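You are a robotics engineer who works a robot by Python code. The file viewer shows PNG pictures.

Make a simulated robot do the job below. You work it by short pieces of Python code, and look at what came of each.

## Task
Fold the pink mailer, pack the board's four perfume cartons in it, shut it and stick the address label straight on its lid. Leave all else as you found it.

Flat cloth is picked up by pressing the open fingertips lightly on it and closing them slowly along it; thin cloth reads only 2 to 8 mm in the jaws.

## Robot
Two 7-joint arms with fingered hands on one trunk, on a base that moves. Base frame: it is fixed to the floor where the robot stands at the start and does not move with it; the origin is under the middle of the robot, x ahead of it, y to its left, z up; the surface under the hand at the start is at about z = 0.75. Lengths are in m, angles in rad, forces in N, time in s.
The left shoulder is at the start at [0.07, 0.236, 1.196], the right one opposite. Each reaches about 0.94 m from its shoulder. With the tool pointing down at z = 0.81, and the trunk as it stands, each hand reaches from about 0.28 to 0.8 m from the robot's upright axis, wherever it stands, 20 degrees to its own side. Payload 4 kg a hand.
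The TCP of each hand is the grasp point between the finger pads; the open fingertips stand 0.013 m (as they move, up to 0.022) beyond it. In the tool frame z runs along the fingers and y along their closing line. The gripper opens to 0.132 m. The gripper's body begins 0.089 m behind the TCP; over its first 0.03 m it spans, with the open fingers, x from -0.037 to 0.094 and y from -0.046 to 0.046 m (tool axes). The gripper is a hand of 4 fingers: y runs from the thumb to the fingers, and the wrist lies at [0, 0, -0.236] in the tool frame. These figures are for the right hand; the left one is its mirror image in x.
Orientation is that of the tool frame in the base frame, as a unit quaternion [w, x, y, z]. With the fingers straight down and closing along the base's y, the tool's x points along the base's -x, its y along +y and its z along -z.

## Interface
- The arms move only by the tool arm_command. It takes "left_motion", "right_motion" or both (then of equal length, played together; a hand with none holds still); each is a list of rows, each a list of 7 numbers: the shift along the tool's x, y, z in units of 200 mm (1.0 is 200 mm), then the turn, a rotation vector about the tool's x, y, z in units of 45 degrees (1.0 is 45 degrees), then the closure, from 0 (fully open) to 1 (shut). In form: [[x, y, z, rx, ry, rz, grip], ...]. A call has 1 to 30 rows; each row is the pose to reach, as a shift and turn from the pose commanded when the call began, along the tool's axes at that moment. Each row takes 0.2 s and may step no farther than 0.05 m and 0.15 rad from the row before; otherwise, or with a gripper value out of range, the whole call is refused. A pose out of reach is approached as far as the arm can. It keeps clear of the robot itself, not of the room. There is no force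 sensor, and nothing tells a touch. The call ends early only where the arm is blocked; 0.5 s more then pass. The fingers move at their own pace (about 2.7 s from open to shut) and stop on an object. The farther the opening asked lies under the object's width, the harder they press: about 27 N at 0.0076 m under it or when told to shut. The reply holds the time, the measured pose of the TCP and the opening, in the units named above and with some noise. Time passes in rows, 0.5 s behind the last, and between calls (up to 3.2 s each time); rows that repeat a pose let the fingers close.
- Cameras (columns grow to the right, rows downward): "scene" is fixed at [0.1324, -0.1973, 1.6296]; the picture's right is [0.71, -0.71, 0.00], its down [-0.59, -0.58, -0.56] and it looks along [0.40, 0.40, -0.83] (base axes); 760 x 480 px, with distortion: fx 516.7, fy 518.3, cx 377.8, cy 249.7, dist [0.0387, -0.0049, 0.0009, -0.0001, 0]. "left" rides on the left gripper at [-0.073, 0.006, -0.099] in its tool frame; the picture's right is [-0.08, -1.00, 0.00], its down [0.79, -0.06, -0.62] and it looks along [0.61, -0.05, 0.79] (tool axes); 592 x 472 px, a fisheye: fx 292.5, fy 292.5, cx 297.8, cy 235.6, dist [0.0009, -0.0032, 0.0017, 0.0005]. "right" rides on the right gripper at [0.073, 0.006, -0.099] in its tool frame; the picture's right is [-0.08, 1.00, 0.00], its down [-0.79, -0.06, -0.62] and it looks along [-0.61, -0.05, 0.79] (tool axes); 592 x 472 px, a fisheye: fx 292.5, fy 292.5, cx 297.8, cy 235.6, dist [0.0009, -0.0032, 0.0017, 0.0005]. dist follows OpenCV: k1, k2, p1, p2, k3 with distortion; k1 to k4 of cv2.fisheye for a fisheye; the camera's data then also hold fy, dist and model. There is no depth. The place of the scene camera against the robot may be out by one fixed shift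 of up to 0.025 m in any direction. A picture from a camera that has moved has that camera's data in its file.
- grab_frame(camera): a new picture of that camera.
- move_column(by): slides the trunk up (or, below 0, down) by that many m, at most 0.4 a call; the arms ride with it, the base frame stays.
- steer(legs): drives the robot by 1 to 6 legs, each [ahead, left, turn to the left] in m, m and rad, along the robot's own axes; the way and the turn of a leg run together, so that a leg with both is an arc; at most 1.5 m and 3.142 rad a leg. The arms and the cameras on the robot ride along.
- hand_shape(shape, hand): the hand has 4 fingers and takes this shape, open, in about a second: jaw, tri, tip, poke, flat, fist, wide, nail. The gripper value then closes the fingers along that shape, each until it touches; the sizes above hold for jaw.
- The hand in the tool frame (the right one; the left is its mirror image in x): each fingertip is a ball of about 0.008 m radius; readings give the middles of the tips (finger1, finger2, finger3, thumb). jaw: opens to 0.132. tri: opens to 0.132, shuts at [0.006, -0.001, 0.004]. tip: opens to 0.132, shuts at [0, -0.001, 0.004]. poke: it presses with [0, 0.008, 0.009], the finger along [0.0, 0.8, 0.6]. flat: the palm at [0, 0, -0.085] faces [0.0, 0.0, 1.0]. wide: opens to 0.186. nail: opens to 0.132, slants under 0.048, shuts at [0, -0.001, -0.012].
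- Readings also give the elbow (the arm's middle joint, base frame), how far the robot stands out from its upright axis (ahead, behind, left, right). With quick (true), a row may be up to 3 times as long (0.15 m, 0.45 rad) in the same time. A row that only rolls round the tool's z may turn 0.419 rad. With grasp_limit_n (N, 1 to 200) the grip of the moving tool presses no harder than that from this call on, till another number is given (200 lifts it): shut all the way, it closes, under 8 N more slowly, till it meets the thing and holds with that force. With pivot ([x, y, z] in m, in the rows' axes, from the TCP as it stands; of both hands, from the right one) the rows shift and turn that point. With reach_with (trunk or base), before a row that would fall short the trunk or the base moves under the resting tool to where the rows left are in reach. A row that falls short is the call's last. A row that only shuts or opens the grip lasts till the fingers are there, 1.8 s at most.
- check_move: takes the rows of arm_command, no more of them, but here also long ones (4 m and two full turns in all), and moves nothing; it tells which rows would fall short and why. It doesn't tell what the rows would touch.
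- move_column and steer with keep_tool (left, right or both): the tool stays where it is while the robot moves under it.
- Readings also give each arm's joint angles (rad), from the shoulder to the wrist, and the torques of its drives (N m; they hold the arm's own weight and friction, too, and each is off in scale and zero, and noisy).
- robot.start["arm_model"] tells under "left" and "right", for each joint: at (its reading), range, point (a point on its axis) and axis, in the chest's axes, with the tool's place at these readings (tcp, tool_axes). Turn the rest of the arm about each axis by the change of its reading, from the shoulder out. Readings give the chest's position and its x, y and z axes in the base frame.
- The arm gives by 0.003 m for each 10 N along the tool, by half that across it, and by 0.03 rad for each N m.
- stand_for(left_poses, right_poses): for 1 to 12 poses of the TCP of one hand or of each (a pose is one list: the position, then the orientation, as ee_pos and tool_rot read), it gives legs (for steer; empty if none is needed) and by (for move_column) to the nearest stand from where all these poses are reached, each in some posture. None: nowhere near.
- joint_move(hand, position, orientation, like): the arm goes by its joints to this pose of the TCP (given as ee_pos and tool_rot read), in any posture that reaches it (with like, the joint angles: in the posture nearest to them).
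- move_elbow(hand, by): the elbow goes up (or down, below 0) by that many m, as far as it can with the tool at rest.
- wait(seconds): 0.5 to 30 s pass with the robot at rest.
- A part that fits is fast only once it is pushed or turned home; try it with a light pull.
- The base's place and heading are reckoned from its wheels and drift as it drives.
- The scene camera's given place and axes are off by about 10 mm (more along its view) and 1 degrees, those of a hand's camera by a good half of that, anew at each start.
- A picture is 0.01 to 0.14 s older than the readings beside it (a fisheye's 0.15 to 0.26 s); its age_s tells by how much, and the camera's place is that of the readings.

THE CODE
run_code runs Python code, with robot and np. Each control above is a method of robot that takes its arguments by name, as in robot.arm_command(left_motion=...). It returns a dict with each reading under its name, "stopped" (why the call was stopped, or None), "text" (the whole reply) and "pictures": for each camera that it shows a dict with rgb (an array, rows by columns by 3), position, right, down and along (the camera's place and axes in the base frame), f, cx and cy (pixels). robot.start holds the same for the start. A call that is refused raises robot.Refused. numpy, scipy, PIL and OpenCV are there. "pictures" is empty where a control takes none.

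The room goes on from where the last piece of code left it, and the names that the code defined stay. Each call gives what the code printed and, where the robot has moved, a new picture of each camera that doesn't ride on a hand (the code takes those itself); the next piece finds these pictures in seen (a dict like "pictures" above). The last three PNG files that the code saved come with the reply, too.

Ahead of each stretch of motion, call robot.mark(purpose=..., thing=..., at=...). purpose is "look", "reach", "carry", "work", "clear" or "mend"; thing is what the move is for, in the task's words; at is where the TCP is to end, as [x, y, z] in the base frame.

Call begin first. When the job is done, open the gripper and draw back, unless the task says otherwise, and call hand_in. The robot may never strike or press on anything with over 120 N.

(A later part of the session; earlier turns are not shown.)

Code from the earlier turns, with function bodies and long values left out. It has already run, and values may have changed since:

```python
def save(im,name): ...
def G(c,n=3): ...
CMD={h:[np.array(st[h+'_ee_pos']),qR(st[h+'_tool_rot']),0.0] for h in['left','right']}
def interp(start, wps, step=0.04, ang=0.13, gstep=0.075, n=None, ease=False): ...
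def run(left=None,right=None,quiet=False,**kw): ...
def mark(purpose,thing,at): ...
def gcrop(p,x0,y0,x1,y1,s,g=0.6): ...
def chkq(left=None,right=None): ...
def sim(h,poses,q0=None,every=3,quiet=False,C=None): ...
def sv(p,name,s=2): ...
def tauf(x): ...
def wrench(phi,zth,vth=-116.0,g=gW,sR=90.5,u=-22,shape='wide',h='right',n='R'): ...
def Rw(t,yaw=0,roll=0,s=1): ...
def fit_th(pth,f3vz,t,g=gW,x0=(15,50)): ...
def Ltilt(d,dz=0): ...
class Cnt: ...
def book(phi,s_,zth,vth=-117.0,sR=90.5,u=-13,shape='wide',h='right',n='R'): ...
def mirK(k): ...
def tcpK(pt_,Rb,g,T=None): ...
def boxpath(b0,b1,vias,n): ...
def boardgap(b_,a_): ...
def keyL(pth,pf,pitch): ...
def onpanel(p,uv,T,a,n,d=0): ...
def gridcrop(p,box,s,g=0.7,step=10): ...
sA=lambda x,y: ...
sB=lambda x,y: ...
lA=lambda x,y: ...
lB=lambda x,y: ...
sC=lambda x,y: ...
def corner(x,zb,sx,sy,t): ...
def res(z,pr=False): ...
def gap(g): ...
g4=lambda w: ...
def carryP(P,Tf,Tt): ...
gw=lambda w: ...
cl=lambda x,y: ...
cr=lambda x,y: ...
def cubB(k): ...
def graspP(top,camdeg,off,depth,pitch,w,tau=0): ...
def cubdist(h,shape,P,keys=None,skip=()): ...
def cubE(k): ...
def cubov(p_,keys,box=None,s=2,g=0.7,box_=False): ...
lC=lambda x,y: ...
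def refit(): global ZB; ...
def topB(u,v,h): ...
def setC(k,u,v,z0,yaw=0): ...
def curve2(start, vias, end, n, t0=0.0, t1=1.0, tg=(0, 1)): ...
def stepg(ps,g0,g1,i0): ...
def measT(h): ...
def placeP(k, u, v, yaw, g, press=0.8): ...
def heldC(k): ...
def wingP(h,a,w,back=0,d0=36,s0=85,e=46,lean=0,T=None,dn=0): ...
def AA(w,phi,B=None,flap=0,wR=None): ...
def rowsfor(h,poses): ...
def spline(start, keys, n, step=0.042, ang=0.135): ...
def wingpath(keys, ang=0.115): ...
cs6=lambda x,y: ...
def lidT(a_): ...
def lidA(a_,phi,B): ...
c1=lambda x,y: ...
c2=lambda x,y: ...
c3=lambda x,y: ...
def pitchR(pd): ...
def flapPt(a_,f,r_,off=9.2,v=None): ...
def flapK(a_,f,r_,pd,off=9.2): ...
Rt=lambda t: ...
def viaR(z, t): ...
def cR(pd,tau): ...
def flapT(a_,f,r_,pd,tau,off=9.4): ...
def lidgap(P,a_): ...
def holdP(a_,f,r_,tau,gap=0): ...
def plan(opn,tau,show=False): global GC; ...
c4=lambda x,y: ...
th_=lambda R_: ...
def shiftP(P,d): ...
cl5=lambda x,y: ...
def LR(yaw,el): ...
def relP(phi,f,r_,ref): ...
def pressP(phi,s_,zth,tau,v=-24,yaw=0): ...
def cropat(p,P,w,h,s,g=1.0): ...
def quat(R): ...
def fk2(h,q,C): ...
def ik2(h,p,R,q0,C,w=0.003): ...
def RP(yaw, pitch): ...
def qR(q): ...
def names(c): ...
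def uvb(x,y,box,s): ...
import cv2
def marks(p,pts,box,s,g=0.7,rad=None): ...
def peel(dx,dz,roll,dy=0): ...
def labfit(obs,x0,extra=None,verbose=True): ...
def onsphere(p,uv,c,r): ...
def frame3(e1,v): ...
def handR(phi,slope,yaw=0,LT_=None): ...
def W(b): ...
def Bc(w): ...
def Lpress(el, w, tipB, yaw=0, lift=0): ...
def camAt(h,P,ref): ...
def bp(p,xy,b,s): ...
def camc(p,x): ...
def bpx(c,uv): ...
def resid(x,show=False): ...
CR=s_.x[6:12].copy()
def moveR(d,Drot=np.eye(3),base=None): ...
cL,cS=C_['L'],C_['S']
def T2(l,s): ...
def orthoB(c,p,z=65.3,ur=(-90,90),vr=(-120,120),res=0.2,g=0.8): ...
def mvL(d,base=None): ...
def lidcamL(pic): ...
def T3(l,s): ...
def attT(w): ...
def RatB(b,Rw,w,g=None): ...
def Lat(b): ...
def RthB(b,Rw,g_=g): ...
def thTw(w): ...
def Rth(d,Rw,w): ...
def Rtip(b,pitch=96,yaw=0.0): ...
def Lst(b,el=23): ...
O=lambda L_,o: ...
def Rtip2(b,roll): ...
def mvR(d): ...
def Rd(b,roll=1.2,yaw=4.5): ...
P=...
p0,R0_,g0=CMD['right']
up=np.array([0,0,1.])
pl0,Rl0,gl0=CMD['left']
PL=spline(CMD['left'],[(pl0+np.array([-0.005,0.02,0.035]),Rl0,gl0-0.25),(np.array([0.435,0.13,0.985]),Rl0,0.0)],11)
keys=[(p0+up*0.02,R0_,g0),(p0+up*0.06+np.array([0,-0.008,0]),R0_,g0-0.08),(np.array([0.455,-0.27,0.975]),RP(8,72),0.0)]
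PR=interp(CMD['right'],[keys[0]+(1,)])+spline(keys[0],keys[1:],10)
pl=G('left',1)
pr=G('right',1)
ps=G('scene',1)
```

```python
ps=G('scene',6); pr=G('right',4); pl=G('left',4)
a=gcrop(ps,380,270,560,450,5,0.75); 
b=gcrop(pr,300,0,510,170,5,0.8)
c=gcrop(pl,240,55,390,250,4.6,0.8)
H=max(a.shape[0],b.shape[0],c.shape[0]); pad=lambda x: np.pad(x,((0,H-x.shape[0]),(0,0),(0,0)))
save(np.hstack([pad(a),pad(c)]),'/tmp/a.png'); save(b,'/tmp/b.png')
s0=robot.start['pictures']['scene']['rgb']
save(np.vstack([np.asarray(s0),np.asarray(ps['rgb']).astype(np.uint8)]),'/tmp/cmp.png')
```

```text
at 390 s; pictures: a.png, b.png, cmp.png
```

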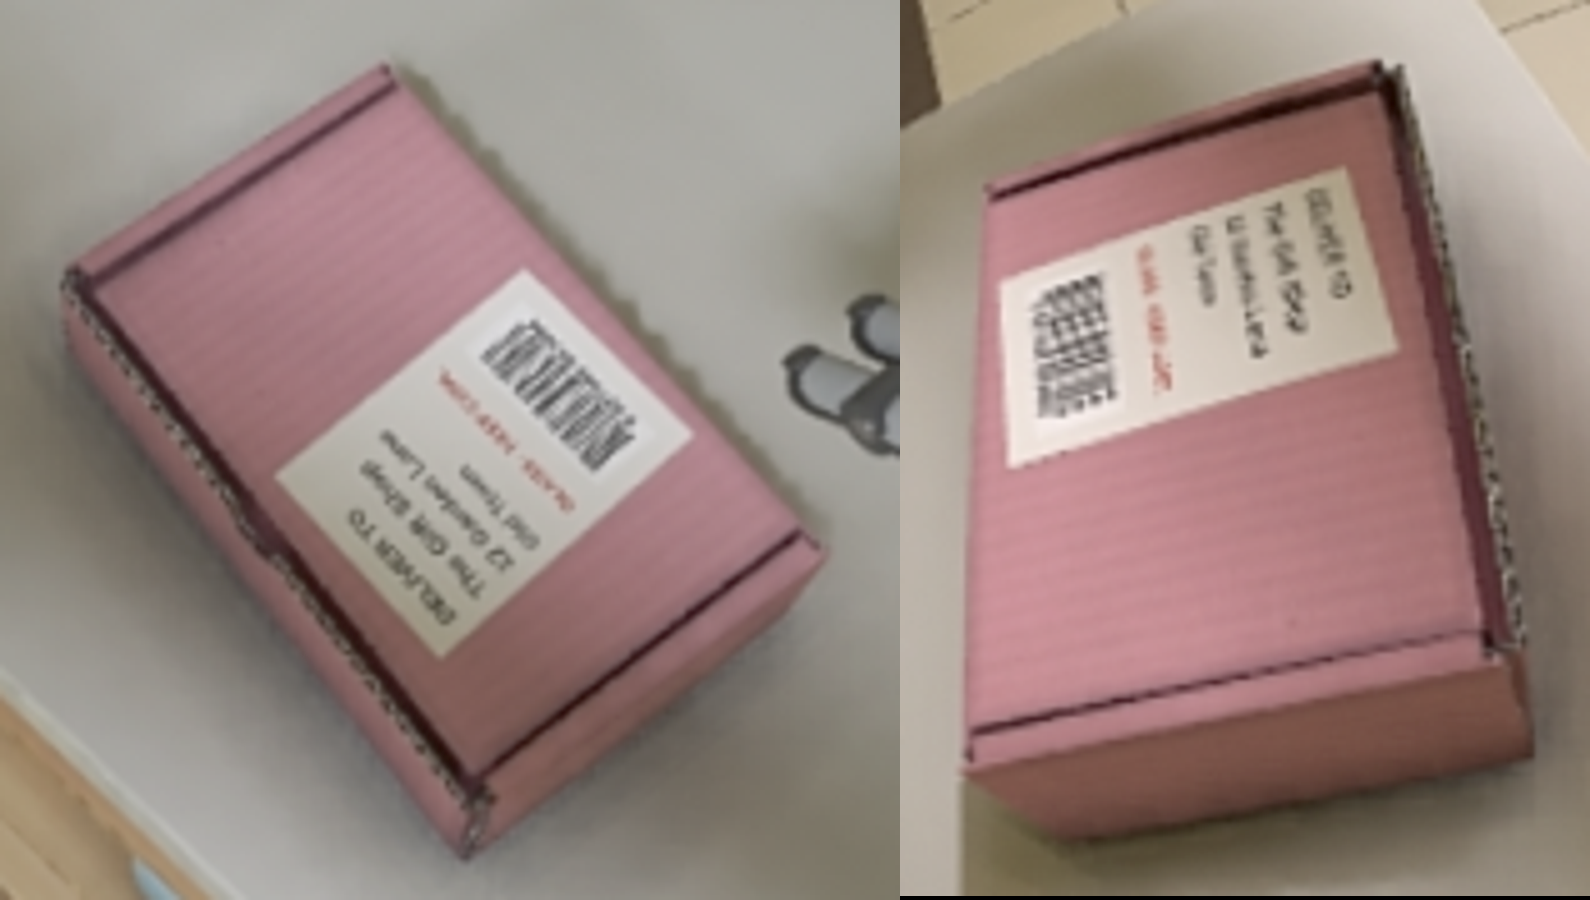

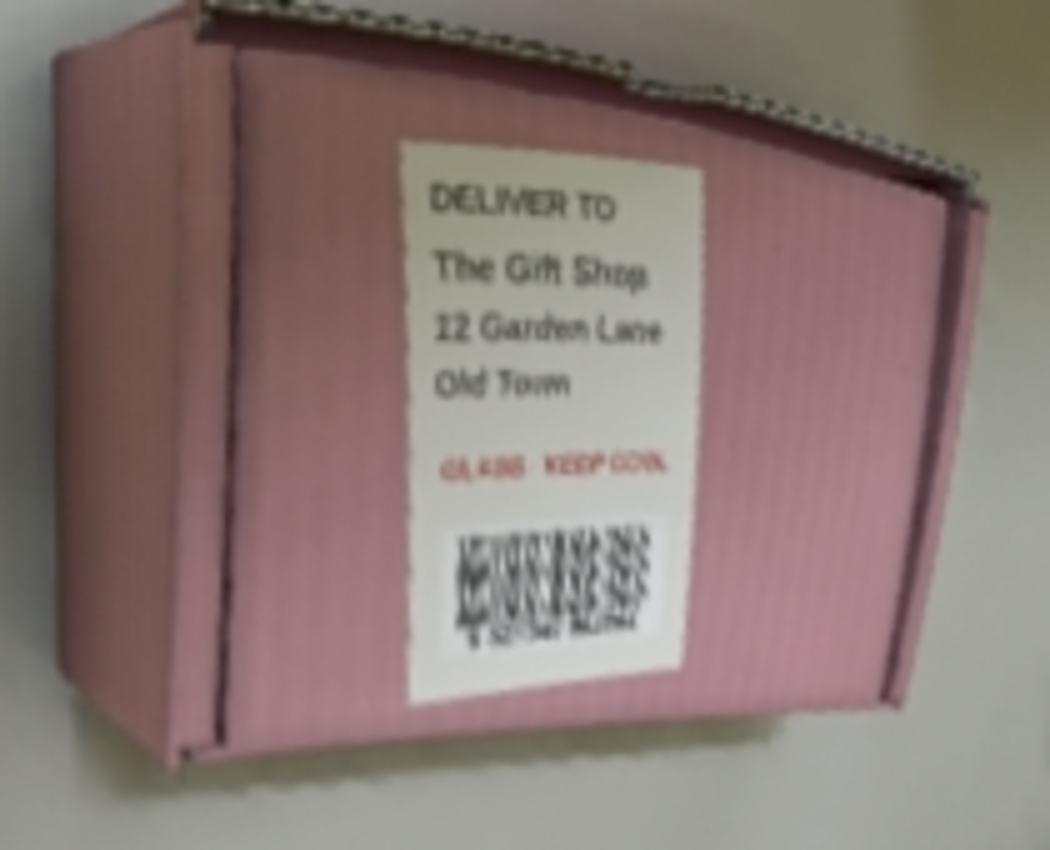

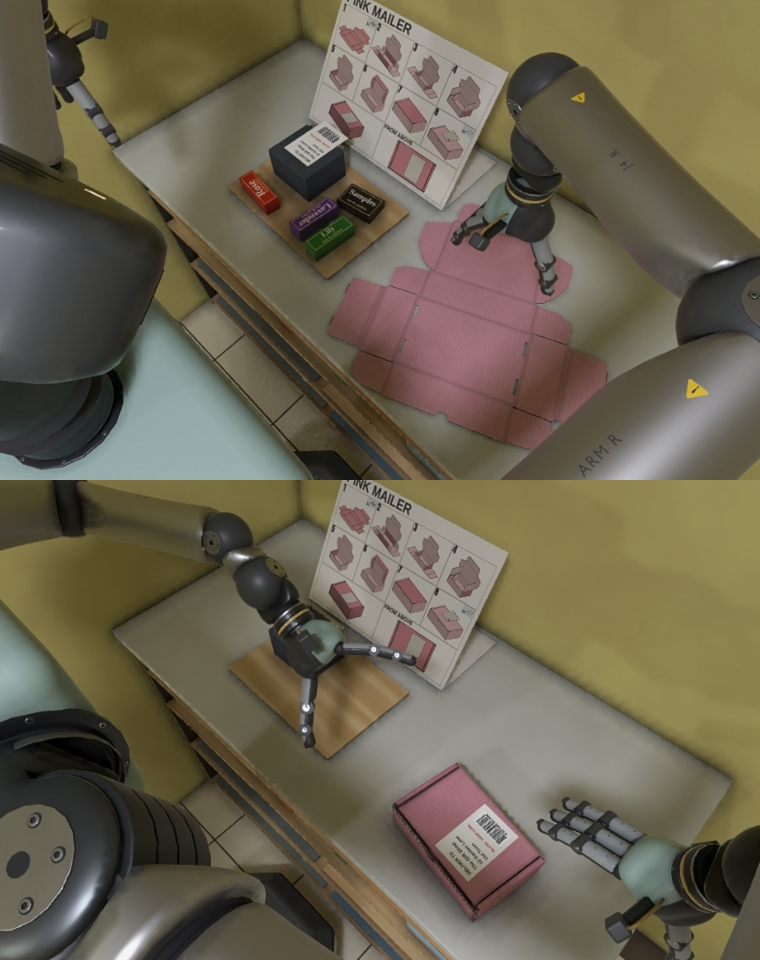

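```python
im1=orthoB(cS,ps,vr=(-160,100),ur=(-110,90),res=0.25)
im2=orthoB(lidcamL(pl),pl,vr=(-160,100),ur=(-110,90),res=0.25)
im3=orthoB(camc(pr,CR),pr,vr=(-160,100),ur=(-110,90),res=0.25)
save(im1,'/tmp/o1.png'); save(im2,'/tmp/o2.png'); save(im3,'/tmp/o3.png')
for im in (im1,im2,im3):
    f=im.astype(float); m=((f[...,1]>0.9*f[...,0])&(f.sum(-1)>380)).astype(np.uint8)
    m=cv2.morphologyEx(m,cv2.MORPH_OPEN,np.ones((3,3),np.uint8))
    n_,lab=cv2.connectedComponents(m); l=lab[int((90+8)/0.25),int((100+52)/0.25)]
    cs,_=cv2.findContours((lab==l).astype(np.uint8),cv2.RETR_EXTERNAL,cv2.CHAIN_APPROX_NONE); c=max(cs,key=len)
    (cx_,cy_),(w_,h_),an=cv2.minAreaRect(c); print('label centre u,v',round(90-cy_*0.25,1),round(100-cx_*0.25,1),'size',round(w_*.25,1),round(h_*.25,1),'angle',round(an,2))
```

```text
label centre u,v -4.8 -52.7 size 75.9 114.7 angle 4.54
label centre u,v -5.9 -54.1 size 75.1 114.1 angle 5.91
label centre u,v -3.8 -53.5 size 77.1 115.0 angle 5.19
at 390 s; pictures: o1.png, o2.png, o3.png
```

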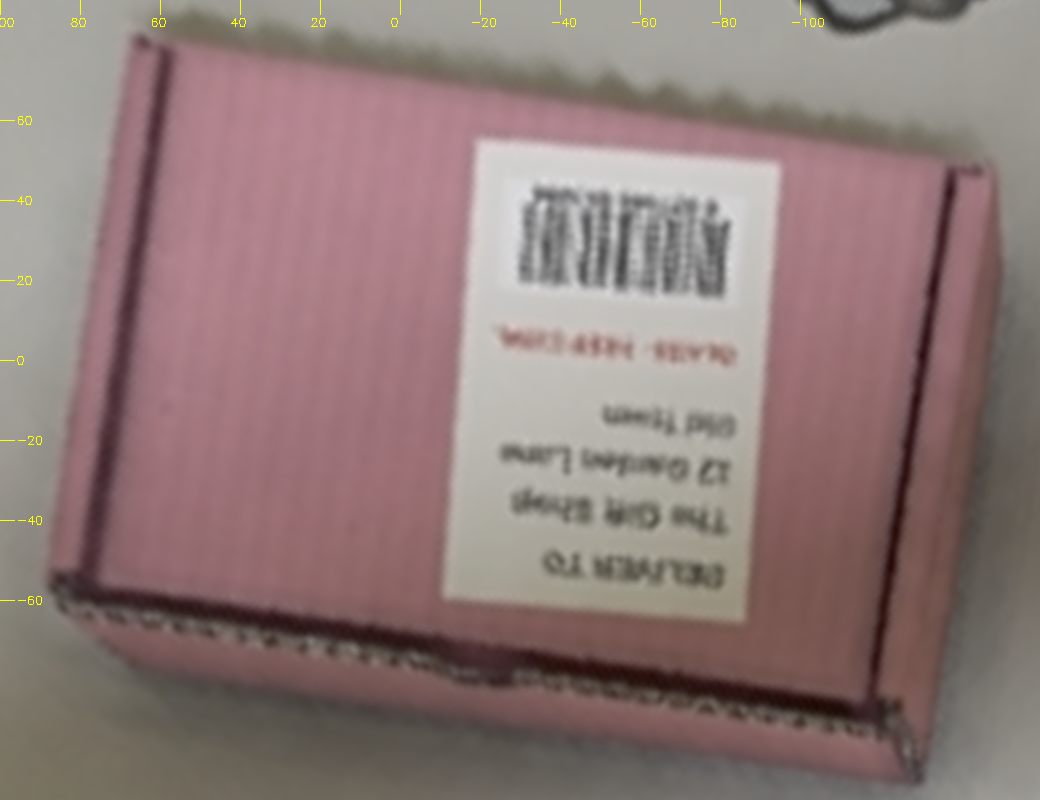

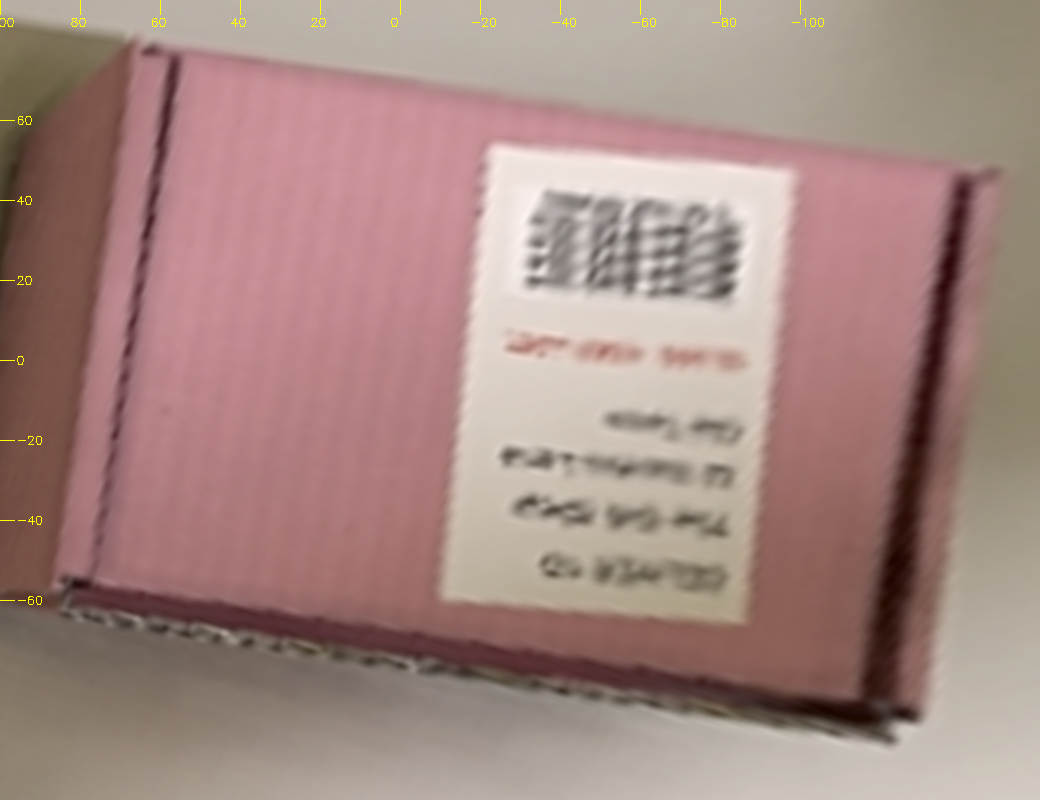

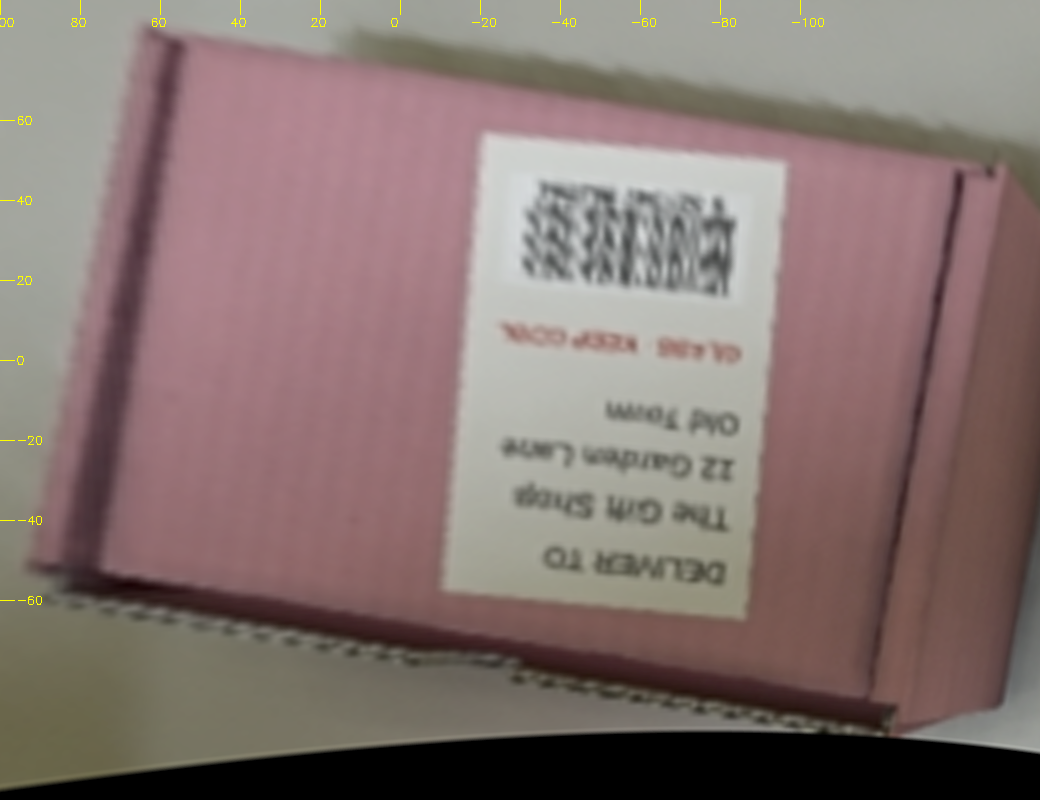

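Request:
hand_in()

```text
Handed in.
```

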